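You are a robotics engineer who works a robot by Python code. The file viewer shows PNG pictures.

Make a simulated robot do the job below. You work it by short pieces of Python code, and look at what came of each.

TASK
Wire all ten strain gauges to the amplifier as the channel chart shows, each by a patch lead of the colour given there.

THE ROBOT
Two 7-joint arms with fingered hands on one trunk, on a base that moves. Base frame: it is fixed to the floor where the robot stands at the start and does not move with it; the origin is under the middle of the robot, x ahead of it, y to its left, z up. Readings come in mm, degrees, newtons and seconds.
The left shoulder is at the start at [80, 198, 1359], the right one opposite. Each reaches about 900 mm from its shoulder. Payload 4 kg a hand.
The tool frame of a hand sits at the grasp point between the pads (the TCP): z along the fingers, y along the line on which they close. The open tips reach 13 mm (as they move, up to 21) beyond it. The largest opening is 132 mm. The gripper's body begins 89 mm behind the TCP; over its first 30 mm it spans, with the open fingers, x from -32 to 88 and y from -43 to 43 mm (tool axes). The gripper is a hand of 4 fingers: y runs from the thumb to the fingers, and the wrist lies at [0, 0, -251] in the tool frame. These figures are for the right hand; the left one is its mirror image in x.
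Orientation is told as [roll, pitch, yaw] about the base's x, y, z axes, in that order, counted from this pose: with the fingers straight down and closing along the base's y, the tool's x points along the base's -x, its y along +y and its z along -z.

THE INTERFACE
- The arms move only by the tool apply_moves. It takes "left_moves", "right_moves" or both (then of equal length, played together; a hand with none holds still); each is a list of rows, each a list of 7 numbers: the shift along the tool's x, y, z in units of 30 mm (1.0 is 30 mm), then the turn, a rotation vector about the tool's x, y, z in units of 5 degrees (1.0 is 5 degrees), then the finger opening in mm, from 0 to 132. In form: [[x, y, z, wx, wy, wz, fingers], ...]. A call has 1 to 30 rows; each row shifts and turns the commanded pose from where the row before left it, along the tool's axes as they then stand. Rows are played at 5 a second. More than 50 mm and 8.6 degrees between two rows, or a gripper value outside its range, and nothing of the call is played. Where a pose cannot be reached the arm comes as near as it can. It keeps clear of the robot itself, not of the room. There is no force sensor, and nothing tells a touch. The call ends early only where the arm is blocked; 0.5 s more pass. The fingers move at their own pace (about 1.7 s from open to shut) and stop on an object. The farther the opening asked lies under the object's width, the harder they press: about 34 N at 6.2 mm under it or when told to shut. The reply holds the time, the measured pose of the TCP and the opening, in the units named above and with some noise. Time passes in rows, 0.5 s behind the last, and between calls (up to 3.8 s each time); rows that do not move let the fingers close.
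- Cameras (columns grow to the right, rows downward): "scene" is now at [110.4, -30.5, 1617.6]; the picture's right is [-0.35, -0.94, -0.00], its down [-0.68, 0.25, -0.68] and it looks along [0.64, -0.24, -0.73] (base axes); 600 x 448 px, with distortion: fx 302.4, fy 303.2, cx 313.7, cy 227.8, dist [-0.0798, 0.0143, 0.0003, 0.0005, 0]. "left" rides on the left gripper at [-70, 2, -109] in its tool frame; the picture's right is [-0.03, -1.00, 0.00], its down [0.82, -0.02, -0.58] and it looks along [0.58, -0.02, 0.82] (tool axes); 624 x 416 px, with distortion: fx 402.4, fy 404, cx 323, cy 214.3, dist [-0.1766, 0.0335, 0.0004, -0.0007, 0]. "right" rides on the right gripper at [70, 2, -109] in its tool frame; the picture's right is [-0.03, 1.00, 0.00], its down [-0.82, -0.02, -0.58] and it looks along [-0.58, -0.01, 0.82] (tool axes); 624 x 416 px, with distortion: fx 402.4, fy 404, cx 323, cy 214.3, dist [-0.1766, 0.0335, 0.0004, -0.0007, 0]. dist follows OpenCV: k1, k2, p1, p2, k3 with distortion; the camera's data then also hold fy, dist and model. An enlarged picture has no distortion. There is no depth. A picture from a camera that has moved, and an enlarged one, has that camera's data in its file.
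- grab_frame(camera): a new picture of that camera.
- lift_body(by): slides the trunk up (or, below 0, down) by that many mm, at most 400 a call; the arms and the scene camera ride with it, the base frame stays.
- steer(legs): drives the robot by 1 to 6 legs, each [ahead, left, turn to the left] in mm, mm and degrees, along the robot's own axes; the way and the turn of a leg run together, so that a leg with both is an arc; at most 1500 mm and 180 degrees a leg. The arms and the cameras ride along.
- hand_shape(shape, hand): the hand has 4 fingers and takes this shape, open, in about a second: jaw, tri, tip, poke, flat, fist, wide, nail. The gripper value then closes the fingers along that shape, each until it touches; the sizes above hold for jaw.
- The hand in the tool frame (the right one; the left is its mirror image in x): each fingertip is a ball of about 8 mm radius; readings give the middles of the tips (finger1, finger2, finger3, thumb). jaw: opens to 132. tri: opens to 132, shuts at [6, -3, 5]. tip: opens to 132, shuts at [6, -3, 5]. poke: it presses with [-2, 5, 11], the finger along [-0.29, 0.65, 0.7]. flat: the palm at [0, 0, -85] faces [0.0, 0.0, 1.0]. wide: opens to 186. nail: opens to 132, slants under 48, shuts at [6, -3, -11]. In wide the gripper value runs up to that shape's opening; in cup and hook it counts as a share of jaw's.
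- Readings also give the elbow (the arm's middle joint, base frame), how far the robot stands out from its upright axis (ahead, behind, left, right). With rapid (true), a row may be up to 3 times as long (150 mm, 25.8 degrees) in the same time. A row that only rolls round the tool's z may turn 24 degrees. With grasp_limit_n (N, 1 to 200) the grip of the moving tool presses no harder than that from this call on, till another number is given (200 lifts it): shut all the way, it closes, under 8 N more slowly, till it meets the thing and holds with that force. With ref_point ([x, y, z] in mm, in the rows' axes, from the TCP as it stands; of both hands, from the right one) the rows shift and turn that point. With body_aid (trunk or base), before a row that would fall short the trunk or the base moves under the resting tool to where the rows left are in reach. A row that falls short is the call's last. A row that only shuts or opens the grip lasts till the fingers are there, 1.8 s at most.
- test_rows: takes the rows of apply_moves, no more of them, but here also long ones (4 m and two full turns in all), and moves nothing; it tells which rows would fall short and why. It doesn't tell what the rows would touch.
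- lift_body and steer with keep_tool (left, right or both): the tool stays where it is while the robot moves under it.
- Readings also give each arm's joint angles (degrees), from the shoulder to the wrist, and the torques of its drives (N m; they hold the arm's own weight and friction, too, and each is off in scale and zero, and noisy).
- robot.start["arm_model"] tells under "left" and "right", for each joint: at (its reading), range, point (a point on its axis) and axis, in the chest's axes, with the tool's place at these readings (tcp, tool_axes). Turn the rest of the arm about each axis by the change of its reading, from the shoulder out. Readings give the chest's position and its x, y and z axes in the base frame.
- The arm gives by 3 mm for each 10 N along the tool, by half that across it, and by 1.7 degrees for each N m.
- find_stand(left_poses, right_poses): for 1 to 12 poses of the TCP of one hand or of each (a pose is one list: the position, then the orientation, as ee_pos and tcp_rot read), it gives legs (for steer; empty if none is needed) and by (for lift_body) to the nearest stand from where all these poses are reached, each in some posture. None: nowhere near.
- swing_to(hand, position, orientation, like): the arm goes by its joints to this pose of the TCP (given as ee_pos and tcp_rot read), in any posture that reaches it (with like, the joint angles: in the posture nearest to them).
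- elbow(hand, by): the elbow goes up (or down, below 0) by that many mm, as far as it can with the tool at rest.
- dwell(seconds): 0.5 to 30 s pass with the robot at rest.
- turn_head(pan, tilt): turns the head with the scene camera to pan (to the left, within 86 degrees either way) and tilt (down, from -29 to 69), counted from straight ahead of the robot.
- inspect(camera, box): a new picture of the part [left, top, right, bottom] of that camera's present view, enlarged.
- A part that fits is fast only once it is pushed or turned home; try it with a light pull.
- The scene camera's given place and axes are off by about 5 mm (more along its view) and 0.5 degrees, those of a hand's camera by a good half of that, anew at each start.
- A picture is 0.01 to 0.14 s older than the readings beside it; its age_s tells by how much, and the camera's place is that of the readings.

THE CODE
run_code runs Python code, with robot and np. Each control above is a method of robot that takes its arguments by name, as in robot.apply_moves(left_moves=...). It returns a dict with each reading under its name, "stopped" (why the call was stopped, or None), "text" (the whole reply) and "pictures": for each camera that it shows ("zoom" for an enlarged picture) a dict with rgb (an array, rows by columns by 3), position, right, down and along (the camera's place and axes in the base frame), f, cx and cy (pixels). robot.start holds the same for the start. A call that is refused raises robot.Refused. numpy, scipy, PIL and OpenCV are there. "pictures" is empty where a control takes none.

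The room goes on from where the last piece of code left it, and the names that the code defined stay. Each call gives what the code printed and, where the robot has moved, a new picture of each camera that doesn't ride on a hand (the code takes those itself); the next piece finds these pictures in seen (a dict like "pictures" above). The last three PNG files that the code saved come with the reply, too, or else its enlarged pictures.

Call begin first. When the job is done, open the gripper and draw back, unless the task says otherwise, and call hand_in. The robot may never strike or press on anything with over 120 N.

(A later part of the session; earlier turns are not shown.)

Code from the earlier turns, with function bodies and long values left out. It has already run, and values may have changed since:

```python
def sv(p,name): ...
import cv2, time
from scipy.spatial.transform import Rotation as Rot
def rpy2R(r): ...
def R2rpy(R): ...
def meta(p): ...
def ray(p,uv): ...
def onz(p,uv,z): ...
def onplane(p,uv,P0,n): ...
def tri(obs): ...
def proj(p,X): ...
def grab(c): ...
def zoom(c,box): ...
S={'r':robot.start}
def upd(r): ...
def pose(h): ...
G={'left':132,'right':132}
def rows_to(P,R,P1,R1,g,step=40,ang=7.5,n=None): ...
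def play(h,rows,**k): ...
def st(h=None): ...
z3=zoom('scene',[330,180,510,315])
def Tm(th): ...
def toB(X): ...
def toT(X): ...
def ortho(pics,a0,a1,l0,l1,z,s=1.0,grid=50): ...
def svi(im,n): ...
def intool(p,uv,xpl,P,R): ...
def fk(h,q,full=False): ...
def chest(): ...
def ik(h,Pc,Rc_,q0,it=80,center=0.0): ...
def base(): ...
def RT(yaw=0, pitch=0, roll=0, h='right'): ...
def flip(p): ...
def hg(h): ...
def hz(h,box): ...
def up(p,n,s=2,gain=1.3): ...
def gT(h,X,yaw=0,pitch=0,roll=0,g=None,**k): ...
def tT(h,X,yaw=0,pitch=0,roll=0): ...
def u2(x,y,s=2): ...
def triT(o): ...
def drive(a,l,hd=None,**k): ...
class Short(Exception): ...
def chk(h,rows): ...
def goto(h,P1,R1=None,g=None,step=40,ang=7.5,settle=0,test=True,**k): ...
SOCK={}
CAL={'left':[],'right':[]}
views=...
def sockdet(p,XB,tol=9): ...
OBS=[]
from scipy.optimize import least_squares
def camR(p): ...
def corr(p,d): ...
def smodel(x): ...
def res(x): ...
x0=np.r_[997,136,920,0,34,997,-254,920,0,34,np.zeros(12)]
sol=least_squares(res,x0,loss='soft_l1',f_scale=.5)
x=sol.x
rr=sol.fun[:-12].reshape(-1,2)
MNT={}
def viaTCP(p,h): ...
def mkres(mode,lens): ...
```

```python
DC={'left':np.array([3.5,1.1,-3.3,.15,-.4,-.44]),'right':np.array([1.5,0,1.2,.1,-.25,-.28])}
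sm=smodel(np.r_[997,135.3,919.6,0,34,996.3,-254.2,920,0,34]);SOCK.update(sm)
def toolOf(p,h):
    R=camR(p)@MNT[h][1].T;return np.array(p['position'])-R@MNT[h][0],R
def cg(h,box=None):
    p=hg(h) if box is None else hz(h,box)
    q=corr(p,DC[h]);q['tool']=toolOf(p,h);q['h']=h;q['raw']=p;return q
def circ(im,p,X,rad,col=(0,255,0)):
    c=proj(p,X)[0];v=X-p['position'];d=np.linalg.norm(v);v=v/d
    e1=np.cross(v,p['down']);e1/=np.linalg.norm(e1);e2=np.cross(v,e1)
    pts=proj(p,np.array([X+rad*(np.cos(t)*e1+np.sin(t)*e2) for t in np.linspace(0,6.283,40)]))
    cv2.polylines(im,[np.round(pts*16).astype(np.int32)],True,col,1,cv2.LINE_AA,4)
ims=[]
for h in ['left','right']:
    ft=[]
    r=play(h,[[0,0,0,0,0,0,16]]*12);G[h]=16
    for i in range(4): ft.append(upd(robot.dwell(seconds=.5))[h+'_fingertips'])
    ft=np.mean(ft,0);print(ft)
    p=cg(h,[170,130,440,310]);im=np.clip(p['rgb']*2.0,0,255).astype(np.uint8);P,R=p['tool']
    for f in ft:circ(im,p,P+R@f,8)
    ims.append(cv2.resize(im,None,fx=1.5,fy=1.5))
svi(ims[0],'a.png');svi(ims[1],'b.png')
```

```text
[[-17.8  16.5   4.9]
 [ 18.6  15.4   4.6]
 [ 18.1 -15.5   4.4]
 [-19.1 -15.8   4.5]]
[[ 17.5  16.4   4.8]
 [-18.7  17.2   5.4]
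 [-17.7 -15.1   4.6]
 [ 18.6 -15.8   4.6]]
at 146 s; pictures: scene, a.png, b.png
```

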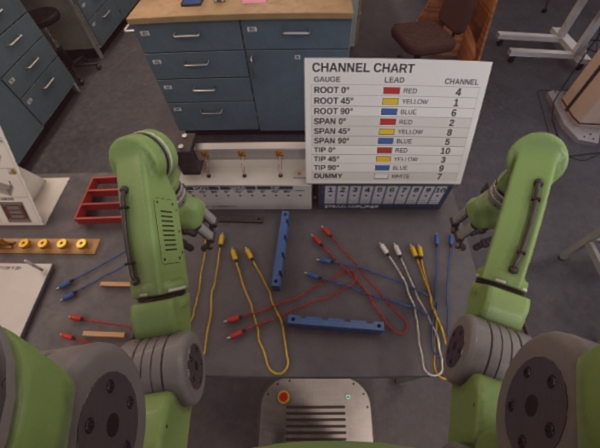

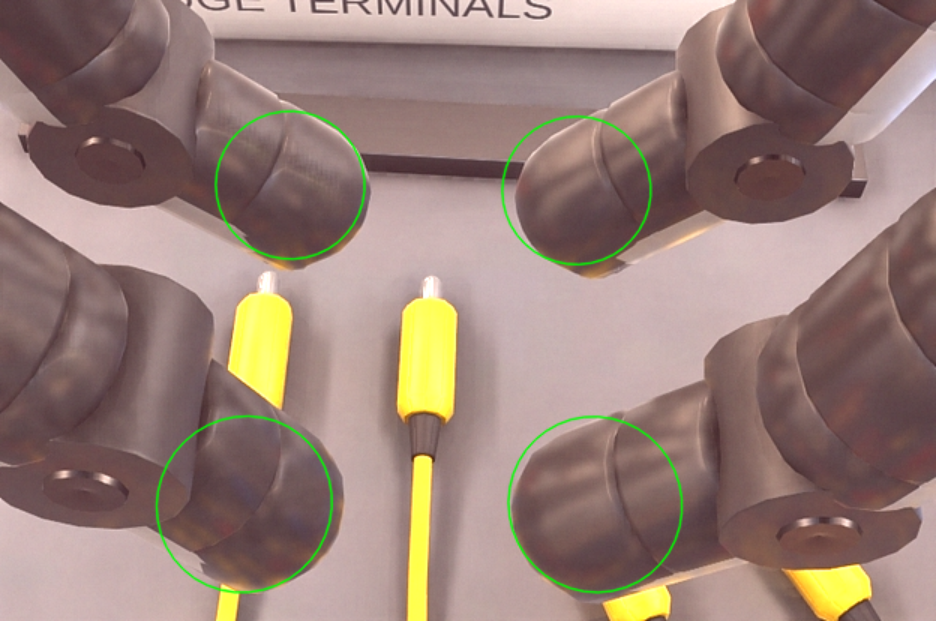

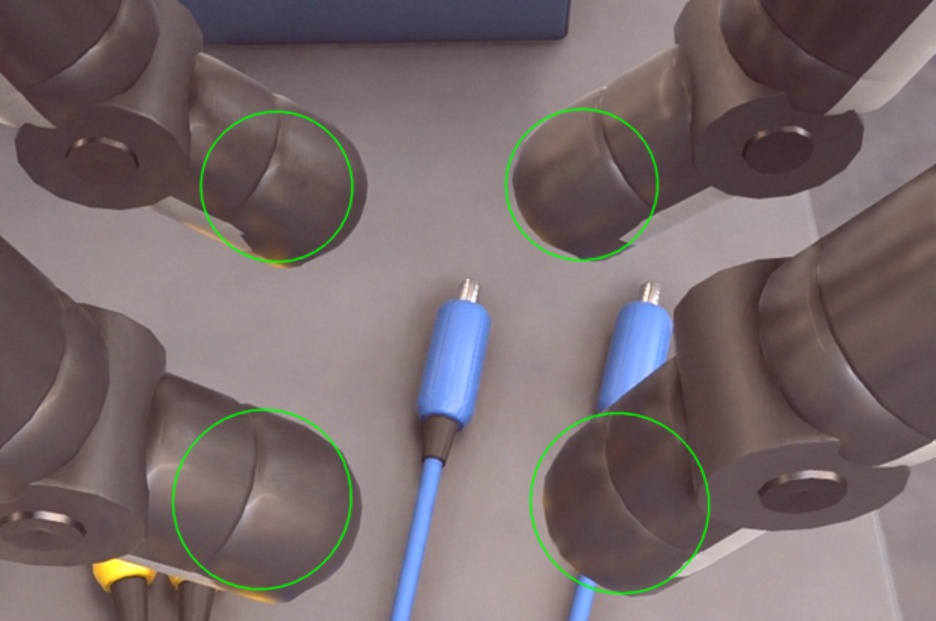

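```python
DC['left'][0]-=0.8;DC['right'][0]-=0.9
FX={'right':-18.,'left':18.}   # front pair, tool x
def pinch(h): return np.array([FX[h],0,5.])
def tool(h):
    p=hg(h);return toolOf(p,h)
def gP(h,X,yaw=0,pitch=0,roll=0,g=None,**k):
    # put the front pinch point at table coordinates X
    R=RT(yaw,pitch,roll,h);return goto(h,toB(X)-R@pinch(h),R,g,**k)
def cmask(im,col):
    f=im.astype(float);r,g,b=f[...,0],f[...,1],f[...,2];s=r+g+b+1
    if col=='R':return (r-np.maximum(g,b))/s>0.20
    if col=='Y':return ((np.minimum(r,g*1.3)-b)/s>0.20)&(g/r.clip(1)>0.55)
    if col=='B':return (b-r)/s>0.10
    if col=='W':
        v=f.mean(2);return (v>np.median(v)*1.22)&((f.max(2)-f.min(2))/s<0.07)
def findplug(h,X,yaw,col,z=857.,name='a.png',half=45):
    p0=cg(h);c=proj(p0,toB([X[0],X[1],z]))[0];d=np.linalg.norm(toB([X[0],X[1],z])-p0['position'])
    w=max(52,half*1.3*402/d);hh=w*2/3*1.2;w=hh*1.5
    c=np.clip(c,[w,hh],[624-w,416-hh])
    p=cg(h,[c[0]-w,c[1]-hh,c[0]+w,c[1]+hh]);s=6
    a1,l1=X[0]+half,X[1]+half
    im=ortho([p0,p],X[0]-half,a1,X[1]-half,l1,z,s,0)
    m=cmask(im,col).astype(np.uint8)
    m=cv2.morphologyEx(m,cv2.MORPH_CLOSE,np.ones((5,5)))
    m=cv2.morphologyEx(m,cv2.MORPH_OPEN,cv2.getStructuringElement(cv2.MORPH_ELLIPSE,(49,49)))
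    n,lab,stt,cen=cv2.connectedComponentsWithStats(m);out=None
    if n>1:
        i=1+np.argmin(np.linalg.norm(cen[1:]-half*s,axis=1))
        yy,xx=np.nonzero(lab==i);pts=np.stack([a1-yy/s,l1-xx/s],1);c=pts.mean(0)
        w_,v=np.linalg.eigh(np.cov((pts-c).T));ax=v[:,1]
        if ax@[np.cos(np.radians(yaw)),np.sin(np.radians(yaw))]<0:ax=-ax
        for it in range(4):
            nr=np.array([-ax[1],ax[0]]);u=(pts-c)@ax;vv=(pts-c)@nr
            us=np.arange(-7,7.1,1);mid=[(vv[abs(u-t)<.5].max()+vv[abs(u-t)<.5].min())/2 for t in us];k,b=np.polyfit(us,mid,1)
            c=c+b*nr;ax=ax+k*nr;ax/=np.linalg.norm(ax)
        L=np.ptp(u);W=np.ptp(vv[abs(u)<3])
        out=(c,np.degrees(np.arctan2(ax[1],ax[0])),L,W)
        px=lambda q:(int((l1-q[1])*s),int((a1-q[0])*s))
        im=im.copy();cs,_=cv2.findContours((lab==i).astype(np.uint8),0,1);cv2.drawContours(im,cs,-1,(0,255,0),1)
        cv2.line(im,px(c-35*ax),px(c+35*ax),(255,0,255),1);cv2.circle(im,px(c),3,(255,0,255),-1)
        print('plug',c,'yaw %.1f L %.1f W %.1f'%out[1:])
    big=cv2.resize(np.clip(p0['rgb']*1.3,0,255).astype(np.uint8),(int(624*im.shape[0]/416),im.shape[0]))
    if name:svi(np.hstack([im,big]),name)
    return out
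upd(robot.lift_body(by=25))
gT('left',[780,180,1030],0,0)
drive(385,-125)
gP('right',[843,-295,925],20,g=44,settle=2)
o=findplug('right',[843,-295],20,'W')
st()
```

```text
base T [ 387.81 -120.81] -0.05000000000000071
plug [ 856.68 -283.8 ] yaw 15.4 L 32.4 W 13.5
left [791.2, -172.1, 1033.7] [-0.1, -0.2, 158.9] g 16.3 q [8.3, -39.0, 89.4, 66.6, 109.3, 160.0, 11.3] elb [507.9, -108.7, 1180.7]
right [663.0, -576.0, 931.1] [-0.5, -0.1, -1.3] g 42.5 q [-3.9, -28.3, 67.3, 66.8, 49.0, -133.8, -56.8] elb [369.8, -481.9, 1133.1]
t 151.8 base [318.2, -252.2, -21.2] chest [317.8, -252.5, 1389.6]
at 152 s; pictures: scene, a.png
```

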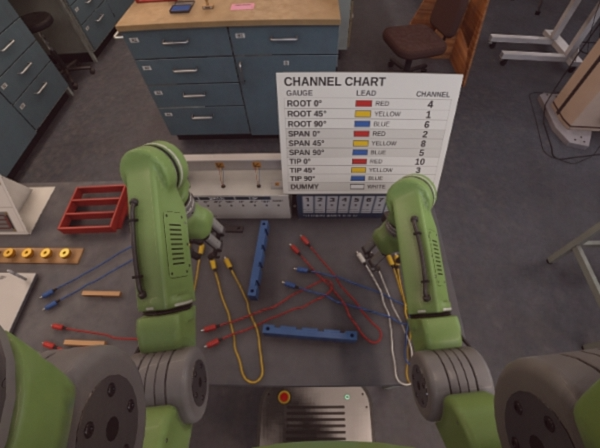

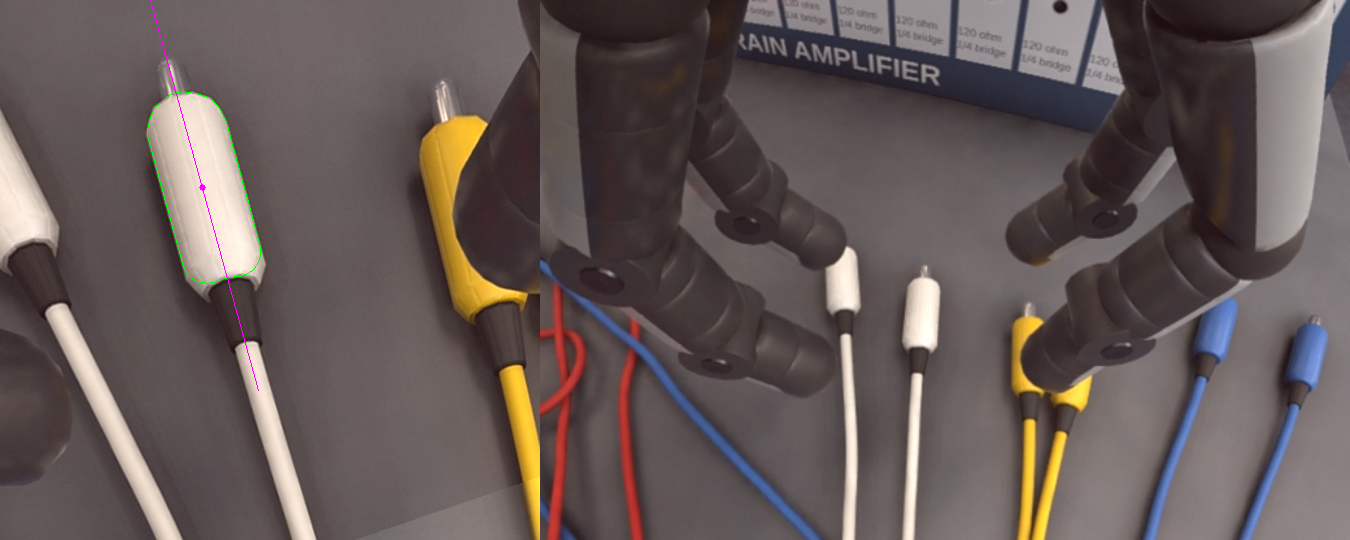

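```python
def axv(y): return np.array([np.cos(np.radians(y)),np.sin(np.radians(y))])
def pinchT(h):
    P,R=tool(h);return toT(P+R@pinch(h)),R
def rel(h,dT,g=None,n=1,settle=1,**k):
    # shift the commanded pose by dT (table axes)
    R=pose(h)[1];d=R.T@toB(dT)/30/n
    if g is not None:G[h]=g
    return play(h,[[*map(float,d),0,0,0,G[h]]]*n+[[0,0,0,0,0,0,G[h]]]*settle,**k)
def servo(h,X,yaw=0,pitch=0,roll=0,g=None,settle=2,step=20,**k):
    # like gP, but from the camera-borne pose
    P,R=tool(h);R1=RT(yaw,pitch,roll,h);P1=toB(X)-R1@pinch(h)
    if g is not None:G[h]=g
    rows=rows_to(P,R,P1,R1,G[h],step);chk(h,rows)
    return play(h,rows+[[0,0,0,0,0,0,G[h]]]*settle,**k)
c,y=o[0]-3.5*axv(o[1]),o[1]
servo('right',[*c,880],y,g=26);print(pinchT('right')[0])
o=findplug('right',o[0],y,'W')
c,y=o[0]-3.5*axv(o[1]),o[1]
servo('right',[*c,866],y);print(pinchT('right')[0],c)
for i in range(5):
    rel('right',[0,0,-2],settle=2);print(pinchT('right')[0],S['r']['right_ee_pos'],S['r']['right_joint torques'],np.array(S['r']['right_fingertips'])[:,2])
up(cg('right'),'b.png')
```

```text
[ 854.63 -282.75  879.55]
plug [ 857.19 -283.22] yaw 15.0 L 32.6 W 13.4
[ 853.63 -283.9   866.69] [ 853.81 -284.13]
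[ 853.5  -284.8   864.16] [675.2, -570.6, 869.2] [-0.49, 5.93, 13.08, 7.07, 0.02, -0.04, 0.06] [5.2 5.6 5.1 5.3]
[ 852.88 -285.61  862.37] [674.6, -572.5, 867.2] [-1.09, 6.19, 12.48, 6.91, 0.04, 0.09, 0.07] [5.2 5.6 5.1 5.3]
[ 853.39 -285.07  859.88] [674.6, -571.9, 864.7] [-0.76, 6.06, 12.52, 6.69, 0.11, -0.05, 0.04] [5.2 5.2 5.1 5.3]
[ 853.97 -285.69  859.29] [675.9, -572.6, 863.7] [-0.4, 5.18, 12.05, 5.83, -0.04, -0.37, 0.11] [5.2 5.2 5.1 5.3]
[ 852.61 -286.3   858.85] [676.0, -572.7, 863.5] [0.43, 4.85, 10.29, 5.12, -0.45, -0.19, 0.06] [5.2 5.2 5.1 5.3]
at 158 s; pictures: scene, a.png, b.png
```

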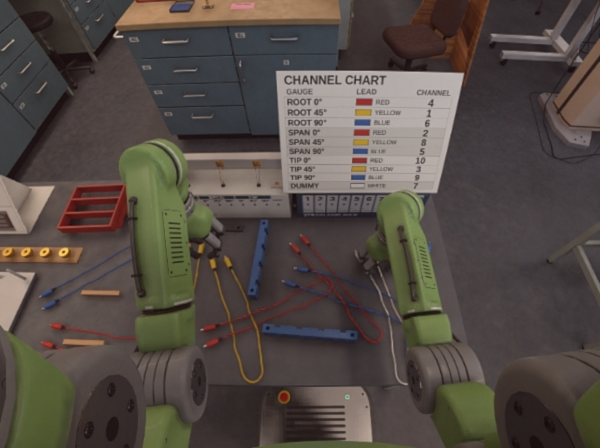

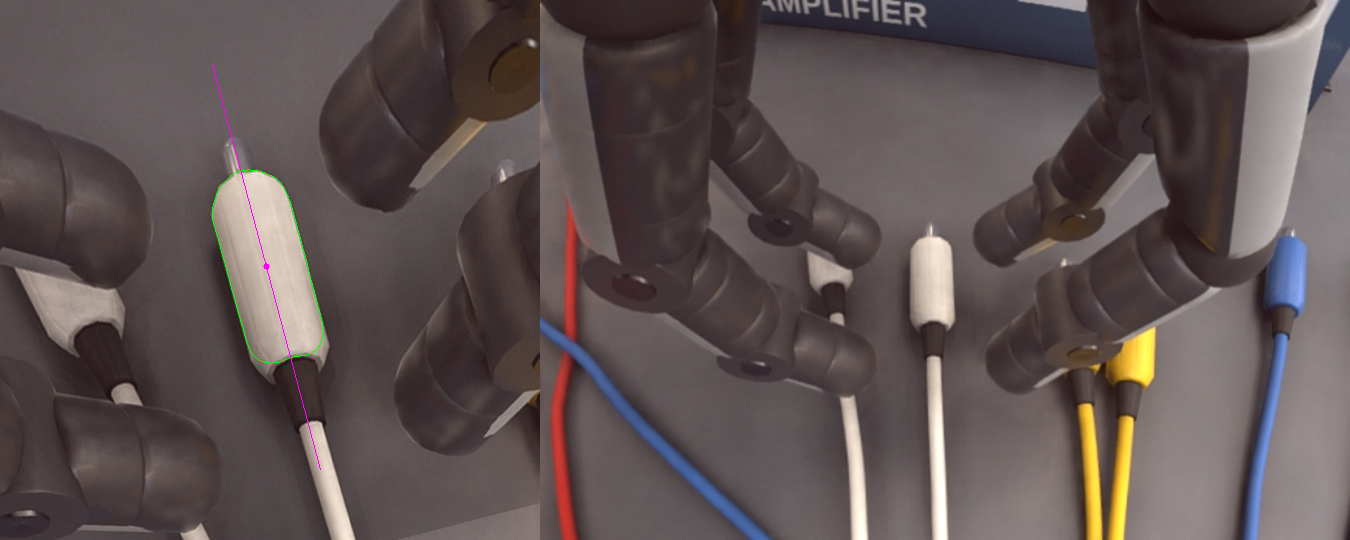

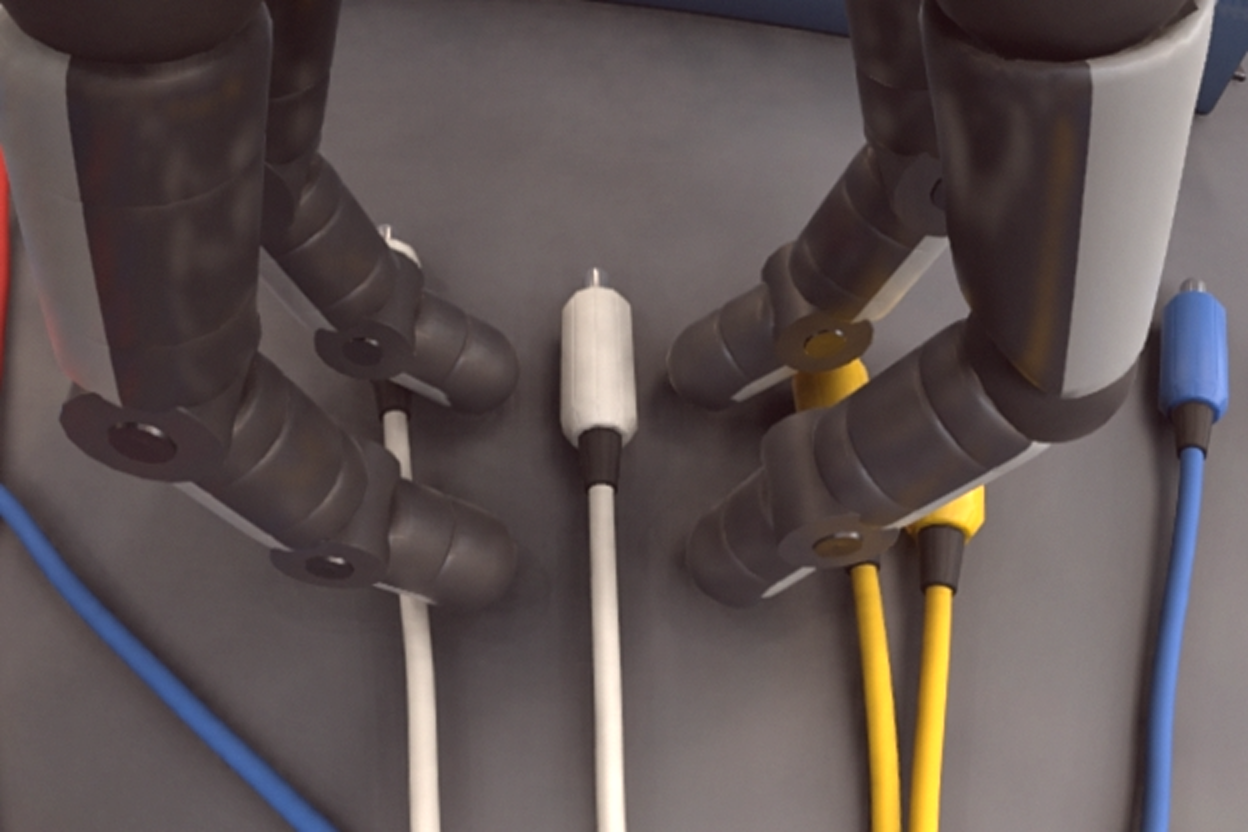

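```python
rel('right',[0,0,2],settle=1);print(pinchT('right')[0])
r=rel('right',[0,0,0],g=6,settle=3);print(r['right_gripper_width'],r['right_fingertips'])
pa=cg('right',[220,110,385,310])
rel('right',[0,0,30],n=4,settle=2);r=S['r'];print(r['right_gripper_width'],r['right_fingertips'],pinchT('right')[0])
pb=cg('right',[220,110,385,310])
svi(np.clip(np.hstack([pa['rgb'],pb['rgb']])*1.5,0,255).astype(np.uint8),'a.png');up(cg('right'),'b.png')
```

```text
[ 853.76 -285.19  858.26]
8.0 [[17.7, 7.1, 1.8], [-17.7, 12.1, 4.0], [-18.0, -10.0, 3.9], [19.1, -6.3, 3.3]]
6.0 [[18.5, 10.8, 5.0], [-18.4, 12.8, 6.4], [-17.5, -13.1, 5.4], [19.5, -10.5, 4.7]] [ 853.15 -284.75  887.3 ]
at 163 s; pictures: scene, a.png, b.png
```

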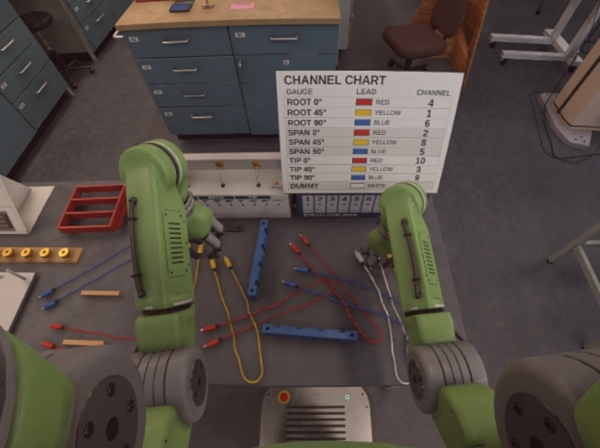

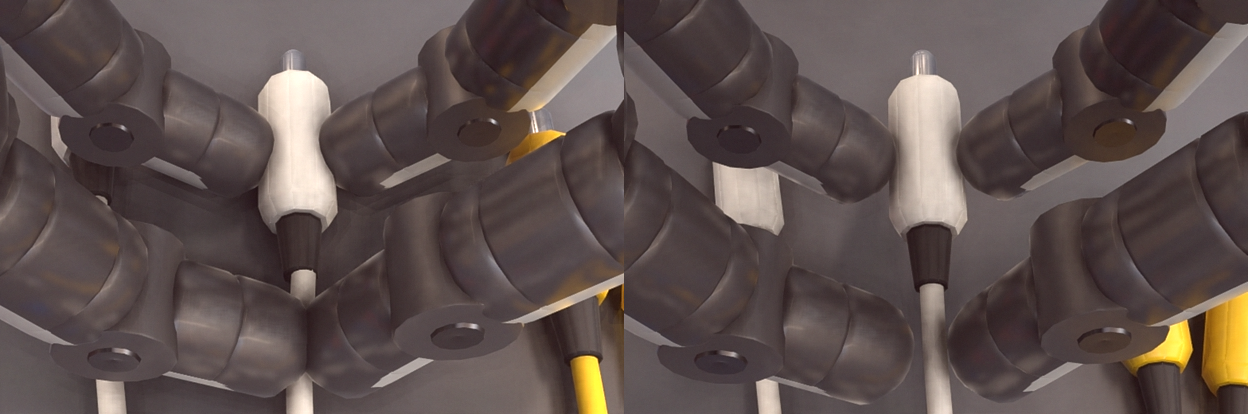

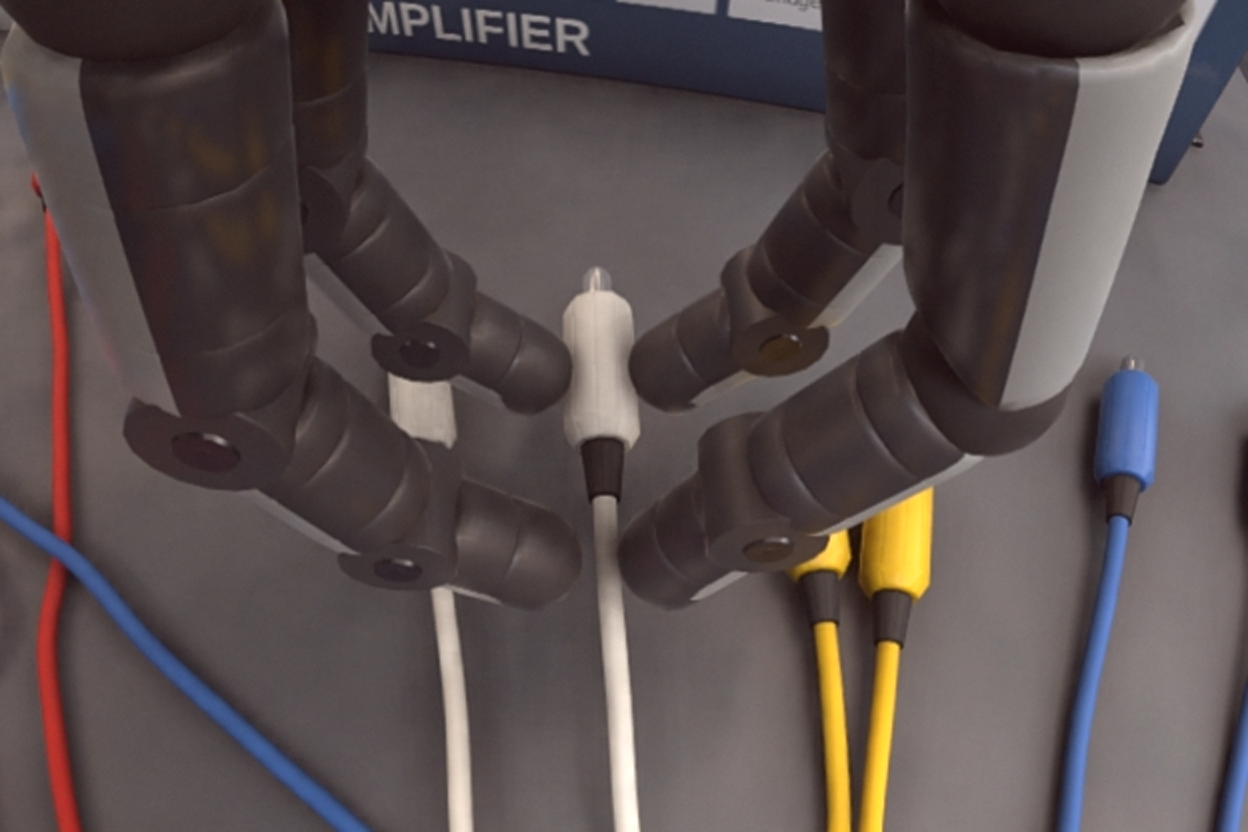

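```python
gP('right',[810,-400,960],5,step=20)
gP('right',[800,-500,1000],0,step=20,settle=2)
pb2=cg('right',[220,110,385,310])
gT('left',[800,-85,1000],0,0,g=60)
gP('left',[850,-85,930],0,0,settle=2)
p0=cg('left');c=proj(p0,toB([830,-92,857]))[0]
pside=cg('left',[c[0]-75,c[1]-50,c[0]+75,c[1]+50])
svi(ortho([p0,pside],805,860,-135,-45,857.5,12,10),'a.png');svi(np.clip(np.hstack([pb['rgb'],pb2['rgb']])*1.5,0,255).astype(np.uint8),'b.png')
```

```text
at 170 s; pictures: scene, a.png, b.png
```

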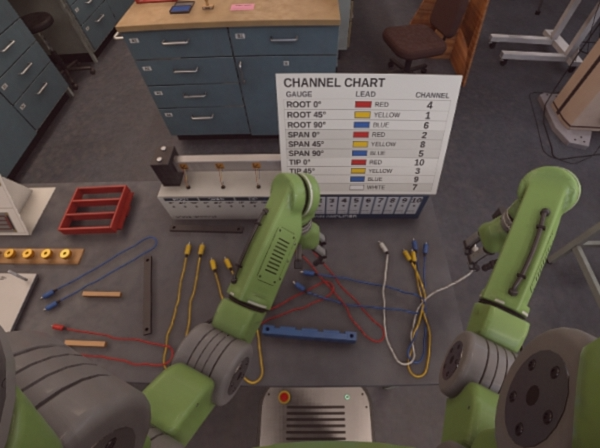

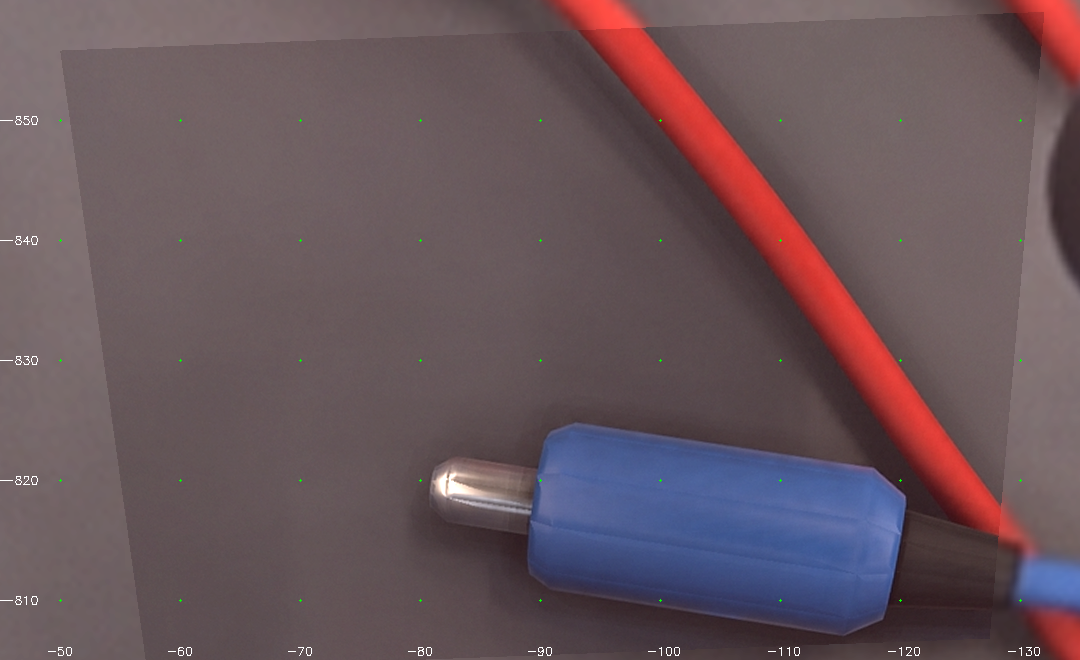

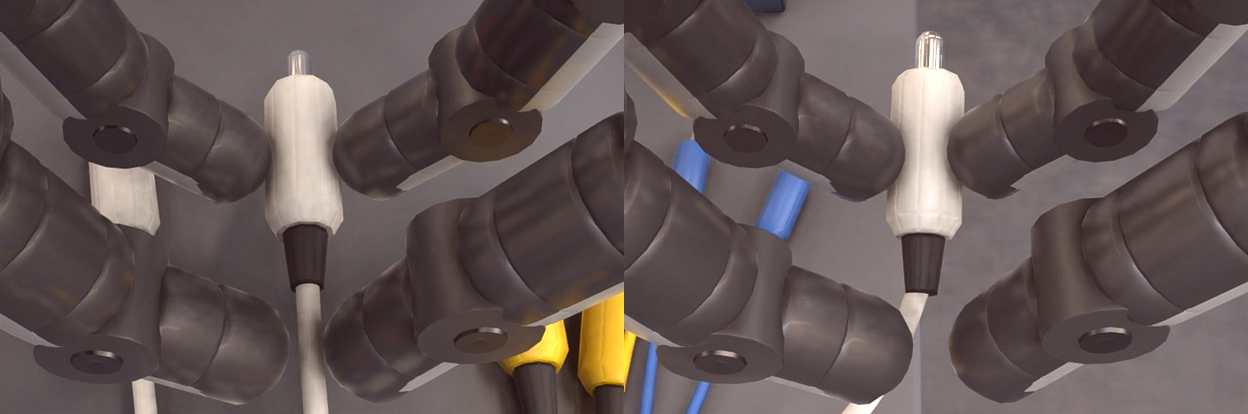

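```python
from scipy.ndimage import map_coordinates,gaussian_filter
from scipy.spatial import ConvexHull
from scipy.optimize import minimize
PIN=9.0
def HF(h):  # hand frame -> tool axes: forward, left, up
    return np.array([[-1,0,0],[0,1,0],[0,0,-1.]]) if h=='right' else np.array([[1,0,0],[0,-1,0],[0,0,-1.]])
def plugpose(x):
    # x: s (front face ahead of pinch), lateral, vertical offset at the pinch, yaw, pitch -> front-face centre, axis (hand frame, origin pinch)
    s,dy,dz,yw,pt=x;yw=np.radians(yw);pt=np.radians(pt)
    ax=np.array([np.cos(pt)*np.cos(yw),np.cos(pt)*np.sin(yw),np.sin(pt)]);e1=np.array([-np.sin(yw),np.cos(yw),0]);e2=np.cross(ax,e1)
    return e1*dy+e2*dz+s*ax,ax,e1,e2
TT=np.linspace(0,2*np.pi,36,endpoint=False)
def camH(p):
    P,R=p['tool'];h=p['h'];M=R@HF(h);O=P+R@pinch(h)
    return M.T@(p['position']-O),M.T@camR(p)
def pj(p,CH,X):
    c=(np.atleast_2d(X)-CH[0])@CH[1];return c[:,:2]/c[:,2:]*p['f']+[p['cx'],p['cy']]
def contour(p,CH,x):
    F,ax,e1,e2=plugpose(x);ring=np.outer(np.cos(TT),e1)+np.outer(np.sin(TT),e2)
    def hull(rs):
        q=pj(p,CH,np.vstack([F+s*ax+r*ring for s,r in rs]));return q[ConvexHull(q).vertices]
    return hull([(0,5.6),(-2,6.9),(-26.6,6.9),(-30,5.1)]),hull([(-30,3.9),(-40,2.8)]),hull([(0,2.5),(PIN-2.5,2.5),(PIN-1.5,2.29),(PIN-.7,1.73),(PIN-.2,1.),(PIN,.1)])
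def samp(H,n):
    Q=np.vstack([H,H[:1]]);d=np.r_[0,np.cumsum(np.linalg.norm(np.diff(Q,axis=0),axis=1))];t=(np.arange(n)+.5)/n*d[-1]
    pts=np.stack([np.interp(t,d,Q[:,0]),np.interp(t,d,Q[:,1])],1);i=np.searchsorted(d,t)-1;tg=Q[i+1]-Q[i];tg/=np.linalg.norm(tg,axis=1)[:,None]+1e-9
    return pts,np.stack([tg[:,1],-tg[:,0]],1)
def inside(H,pts):
    e=np.roll(H,-1,0)-H;return (e[None,:,0]*(pts[:,None,1]-H[None,:,1])-e[None,:,1]*(pts[:,None,0]-H[None,:,0])>0).all(1)
def inhand(h,col,s0=None,name=None,p=None):
    if p is None:p=cg(h,[228,120,378,270])
    CH=camH(p);im=p['rgb'].astype(float);sc=p['f']/140
    pv=pj(p,CH,[0,0,0])[0][1]
    def grads(sg):
        g=np.stack([gaussian_filter(np.sqrt(im[...,k]+10),sg) for k in range(3)],0);return np.gradient(g,axis=2),np.gradient(g,axis=1)
    def score(x,GR):
        B,Rf,Pn=contour(p,CH,x);tot=0
        for H,n,w in ((B,90,1),(Rf,40,1),(Pn,30,.8)):
            pts,nr=samp(H,n);ok=np.ones(n,bool)
            if H is B: ok=~inside(Rf,pts)&(abs(pts[:,1]-pv)>5.5*sc)
            if H is Pn: ok=~inside(B,pts)
            co=[pts[:,1],pts[:,0]]
            v=np.sqrt(sum((map_coordinates(GR[0][k],co,order=1)*nr[:,0]+map_coordinates(GR[1][k],co,order=1)*nr[:,1])**2 for k in range(3)))
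            L=np.linalg.norm(pts[1]-pts[0])/sc
            tot+=w*L*(np.tanh(v/GR[2])*ok).sum()
        pr=(x[2]+1)**2/2/1.0**2+(0 if s0 is None else (x[0]-s0)**2/2/1.0**2)
        return -tot+0.6*pr
    G1=(*grads(.5*sc),.25*9/sc);G2=(*grads(.15*sc),.6*9/sc)
    c=[(score([s,dy,-1,0,pt],G1),s,dy,pt) for s in (np.arange(11,24,2) if s0 is None else [s0-2,s0,s0+2]) for pt in range(-20,60,8) for dy in (-1.5,0,1.5)]
    c.sort();best=None
    for _,s,dy,pt in c[:3]:
        x=np.array([s,dy,-1,0,pt],float)
        for GR,k in ((G1,1),(G2,.4)):
            r=minimize(score,x,args=(GR,),method='Nelder-Mead',options=dict(initial_simplex=np.vstack([x,x+k*np.diag([1,1,1,2,4])]),xatol=.03,fatol=.02,maxfev=300));x=r.x
        if best is None or r.fun<best.fun:best=r
    x=best.x;F,ax,_,_=plugpose(x);tip=F+PIN*ax
    v=np.clip(im*1.5,0,255).astype(np.uint8)
    for H in contour(p,CH,x):cv2.polylines(v,[np.round(H*16).astype(np.int32)],True,(0,255,0),1,cv2.LINE_AA,4)
    print('%s s %.1f dy %.1f dz %.1f yaw %.1f pitch %.1f'%(h,*x),'tip',tip,'score %.0f'%-best.fun)
    if name:svi(v,name)
    return dict(x=x,tip=tip,ax=ax,p=p,v=v)
t0=time.time()
ia=inhand('right','W',p=pa);ib=inhand('right','W',ia['x'][0],p=pb);ic=inhand('right','W',ia['x'][0],p=pb2);print(time.time()-t0)
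robot.dwell(seconds=5)
id_=inhand('right','W',ia['x'][0])
svi(np.hstack([q['v'][:410,200:420] for q in (ia,ib,ic,id_)]),'a.png')
sv(zoom('scene',[370,235,500,385]),'b.png')
```

```text
right s 17.4 dy 1.5 dz -3.2 yaw 0.9 pitch 0.7 tip [26.45  1.91 -2.85] score 56
right s 16.6 dy 0.4 dz -4.3 yaw 1.0 pitch 3.8 tip [25.8   0.89 -2.61] score 54
right s 16.4 dy 0.7 dz -5.9 yaw -2.8 pitch 20.5 tip [25.89 -0.56  3.37] score 62
14.094920635223389
right s 16.4 dy 0.9 dz -6.2 yaw -3.4 pitch 21.6 tip [25.93 -0.6   3.57] score 60
at 175 s; pictures: scene, a.png, b.png
```

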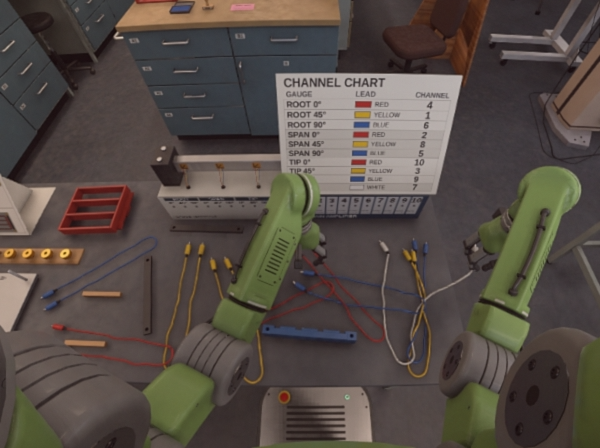

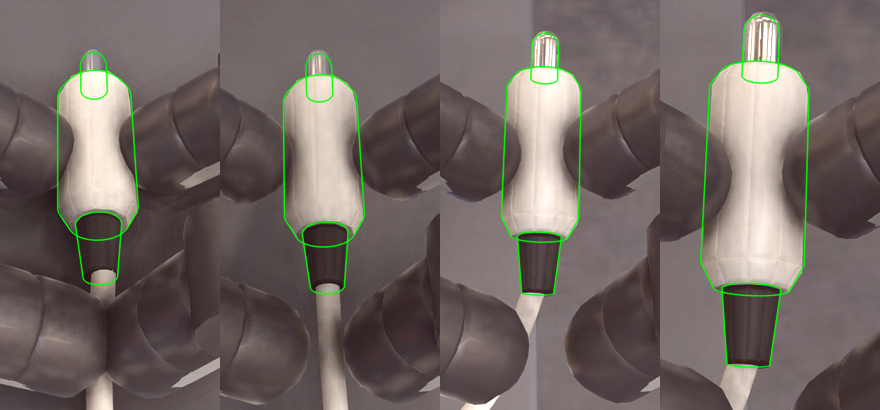

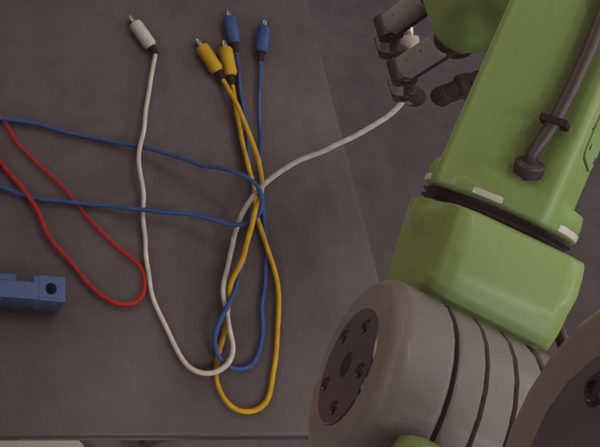

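```python
def zs(box,n,gain=1.6,s=1.5):
    p=zoom('scene',box);up(p,n,s,gain);return p
zs([400,275,450,325],'a.png')
zs([390,320,450,380],'b.png')
im=ortho([z3],520,940,-490,-200,853,2.5,0);svi(im,'c.png')
```

```text
at 175 s; pictures: a.png, b.png, c.png
```

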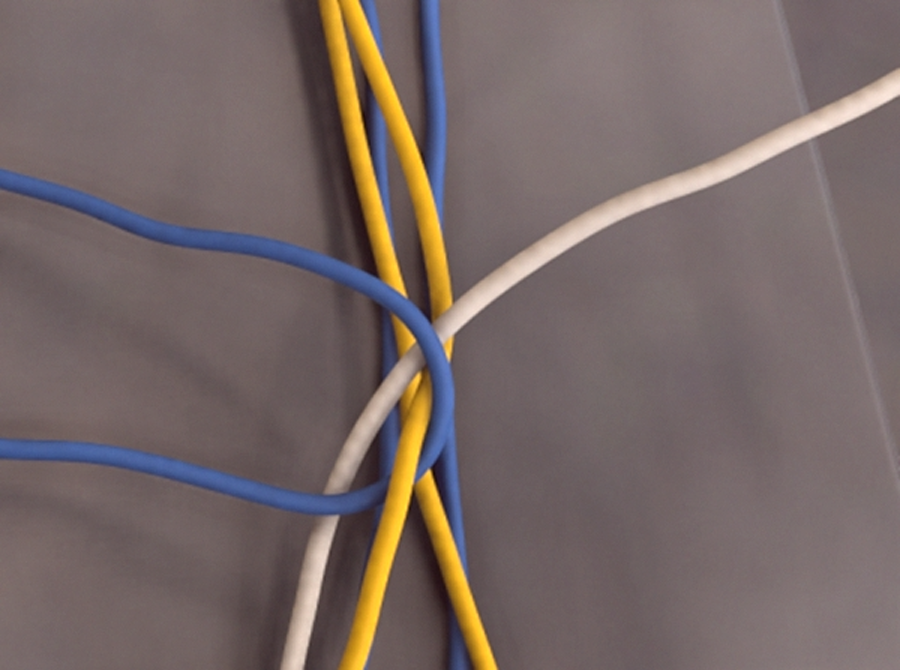

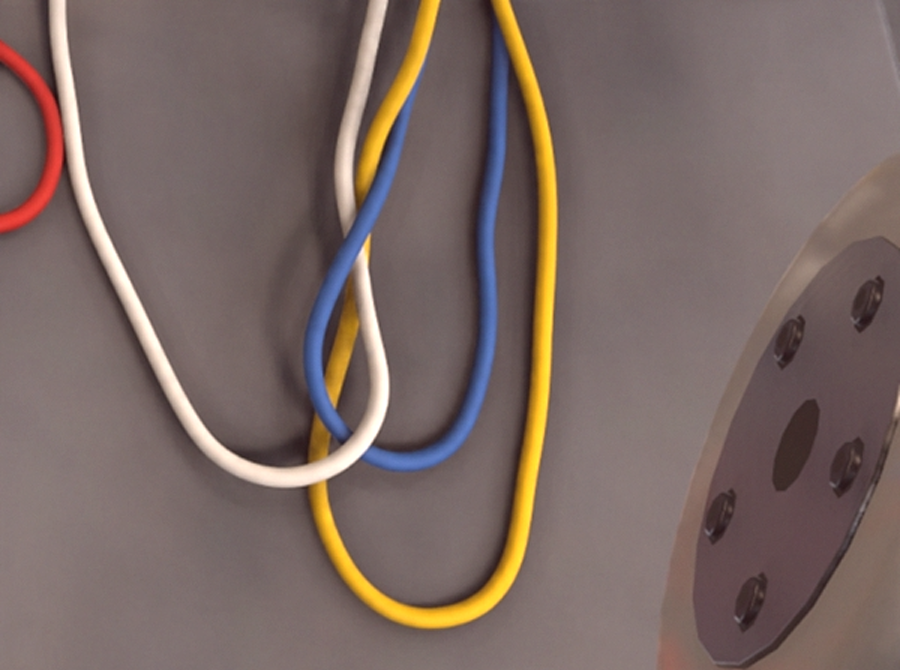

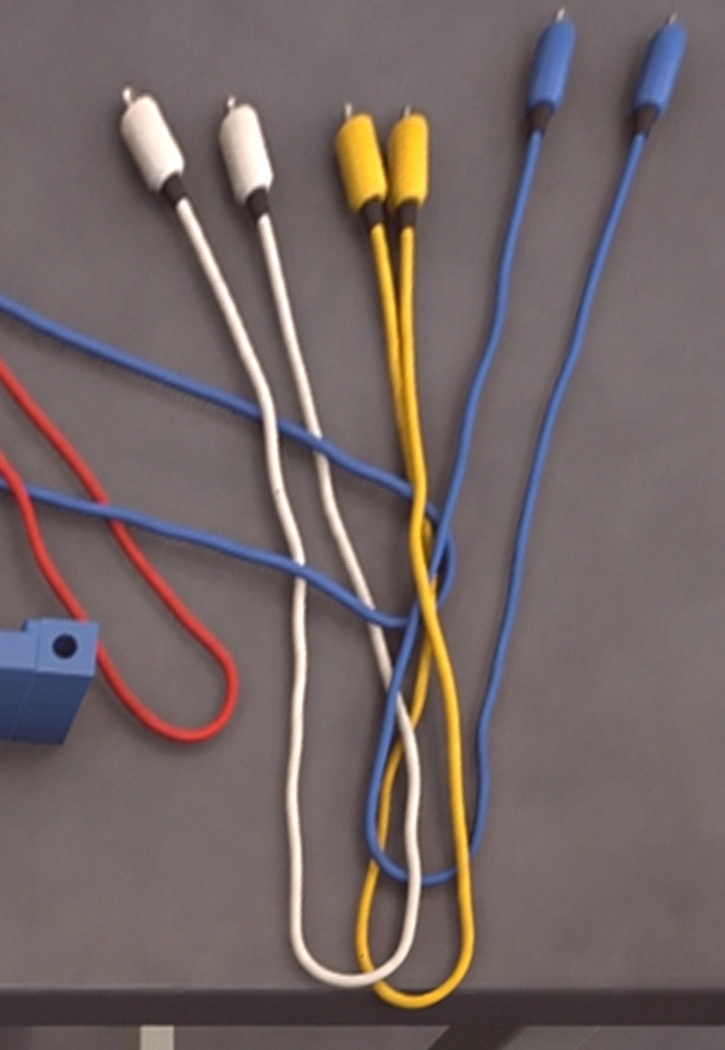

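```python
gP('left',[830,-60,1010],0,0)
gT('left',[780,200,1030],0,0)
print(SOCK['A7'])
gP('right',[850,-330,990],0,step=15)
gP('right',[925,-305,950],0,step=15)
servo('right',[915,-305,870],0,step=12)
servo('right',[915,-305,859],0,step=4);print(pinchT('right')[0])
i1=inhand('right','W',16.5)
up(cg('right'),'b.png');svi(i1['v'],'a.png')
```

```text
Traceback (most recent call last):
  File "code32", line 3, in <module>
    gT('left',[780,200,1030],0,0)
    ~~^^^^^^^^^^^^^^^^^^^^^^^^^^^
  File "code15", line 17, in gT
    return goto(h,toB(X),RT(yaw,pitch,roll,h),g,**k)
  File "code21", line 15, in goto
    if test:chk(h,rows)
            ~~~^^^^^^^^
  File "code21", line 9, in chk
    if 'every row is in reach' not in t: raise Short(t)
                                         ^^^^^^^^^^^^^^
Short: left hand would fall short: row 5 (row 5: the arm would meet the robot's body; short by 11.0 mm and 0.0 degrees; another posture of the arm reaches the last pose; with body_aid the robot looks for a place from which the rows are in reach)
left fingertips at the last pose, as now bent (base frame): [[770.0, -126.0, 1025.0], [804.0, -138.0, 1025.0], [831.0, -68.0, 1025.0], [797.0, -55.0, 1025.0]]
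at 177 s; pictures: scene
```

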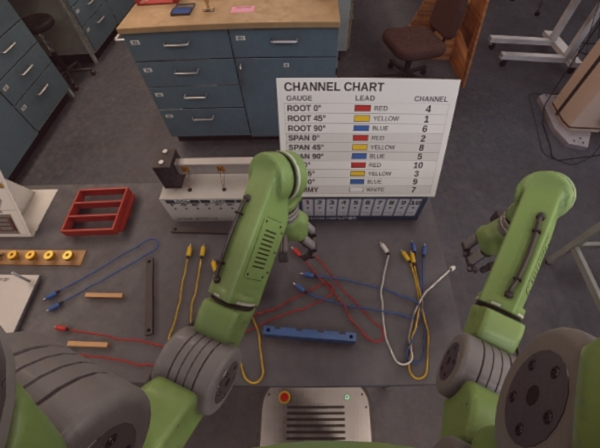

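```python
gT('left',[830,150,1030],0,0)
r=upd(robot.hand_shape(shape='nail',hand='right'));G['right']=40
play('right',[[0,0,0,0,0,0,40]]*8)
p=grab('scene');print(toT(onz(p,(453,268),857)))
zs([370,235,500,385],'b.png')
up(cg('right'),'a.png');st()
```

```text
[ 842.25 -523.83  857.  ]
left [828.8, -161.2, 1028.4] [0.0, -0.1, 158.9] g 59.4 q [11.5, -29.9, 85.5, 57.7, 118.4, 149.8, 17.2] elb [539.0, -109.6, 1192.8]
right [550.1, -747.1, 1005.3] [-0.3, 0.3, -21.4] g 37.8 q [29.3, -28.9, 77.0, 65.2, 60.8, -149.3, -58.2] elb [365.1, -516.1, 1172.2]
t 183.9 base [318.2, -252.2, -21.2] chest [320.1, -253.3, 1403.0]
at 184 s; pictures: scene, b.png, a.png
```

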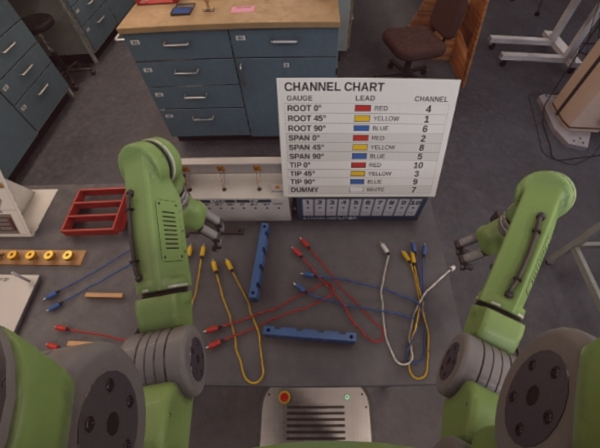

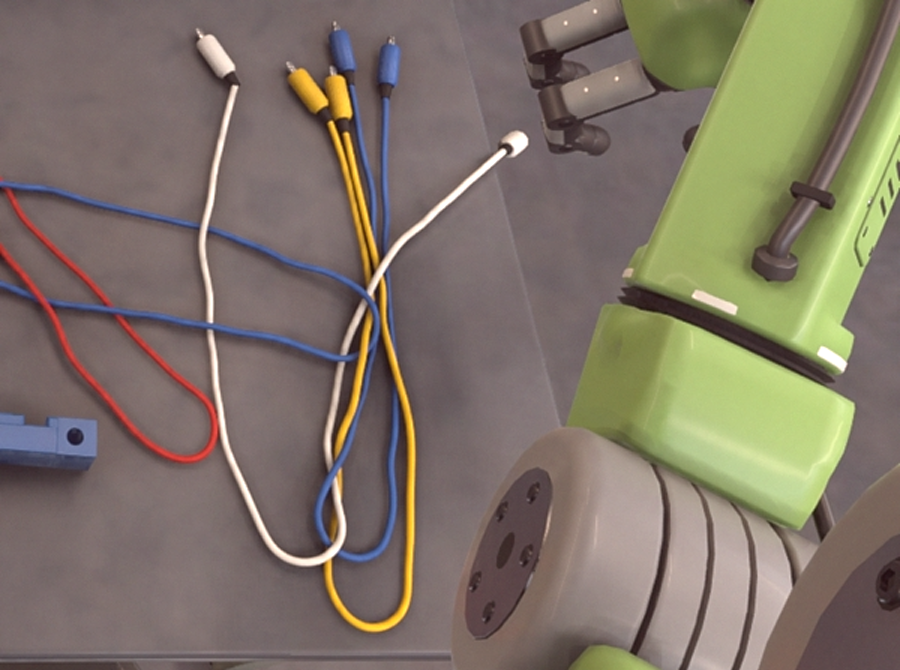

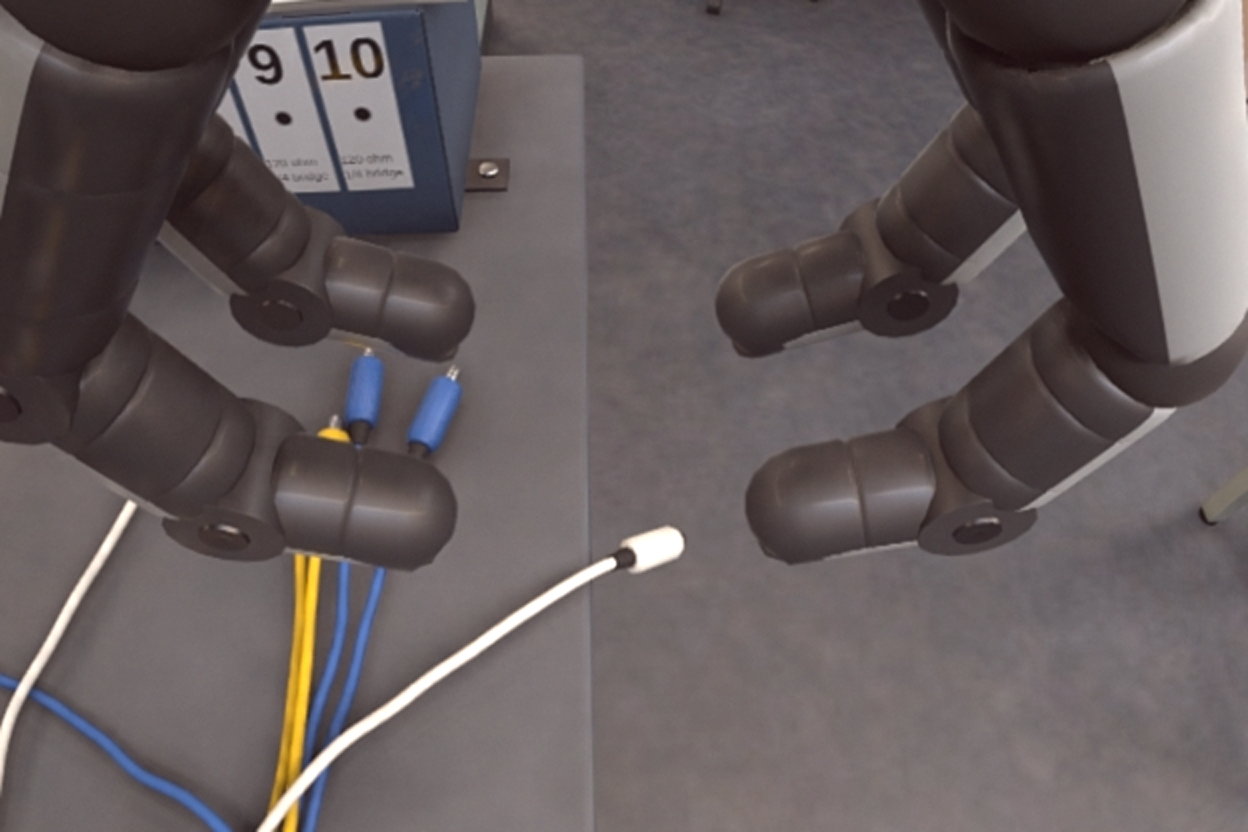

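```python
PZ={'left':5.,'right':-11.}
def pinch(h): return np.array([FX[h],0,PZ[h]])
def shape(h,s,g):
    upd(robot.hand_shape(shape=s,hand=h));PZ[h]=-11. if s=='nail' else 5.;G[h]=g
    play(h,[[0,0,0,0,0,0,g]]*2)
shape('left','nail',40)
gP('left',[860,-60,1000],0,0)
gP('left',[858,-247,930],22,0,settle=2)
o=findplug('left',[858,-247],22,'W')
c,y=o[0]-3.5*axv(o[1]),o[1]
servo('left',[*c,880],y,g=26);print(pinchT('left')[0])
o=findplug('left',o[0],y,'W',name='b.png');st('left')
```

```text
Traceback (most recent call last):
  File "code34", line 11, in <module>
    c,y=o[0]-3.5*axv(o[1]),o[1]
        ~^^^
TypeError: 'NoneType' object is not subscriptable
at 192 s; pictures: scene, a.png
```

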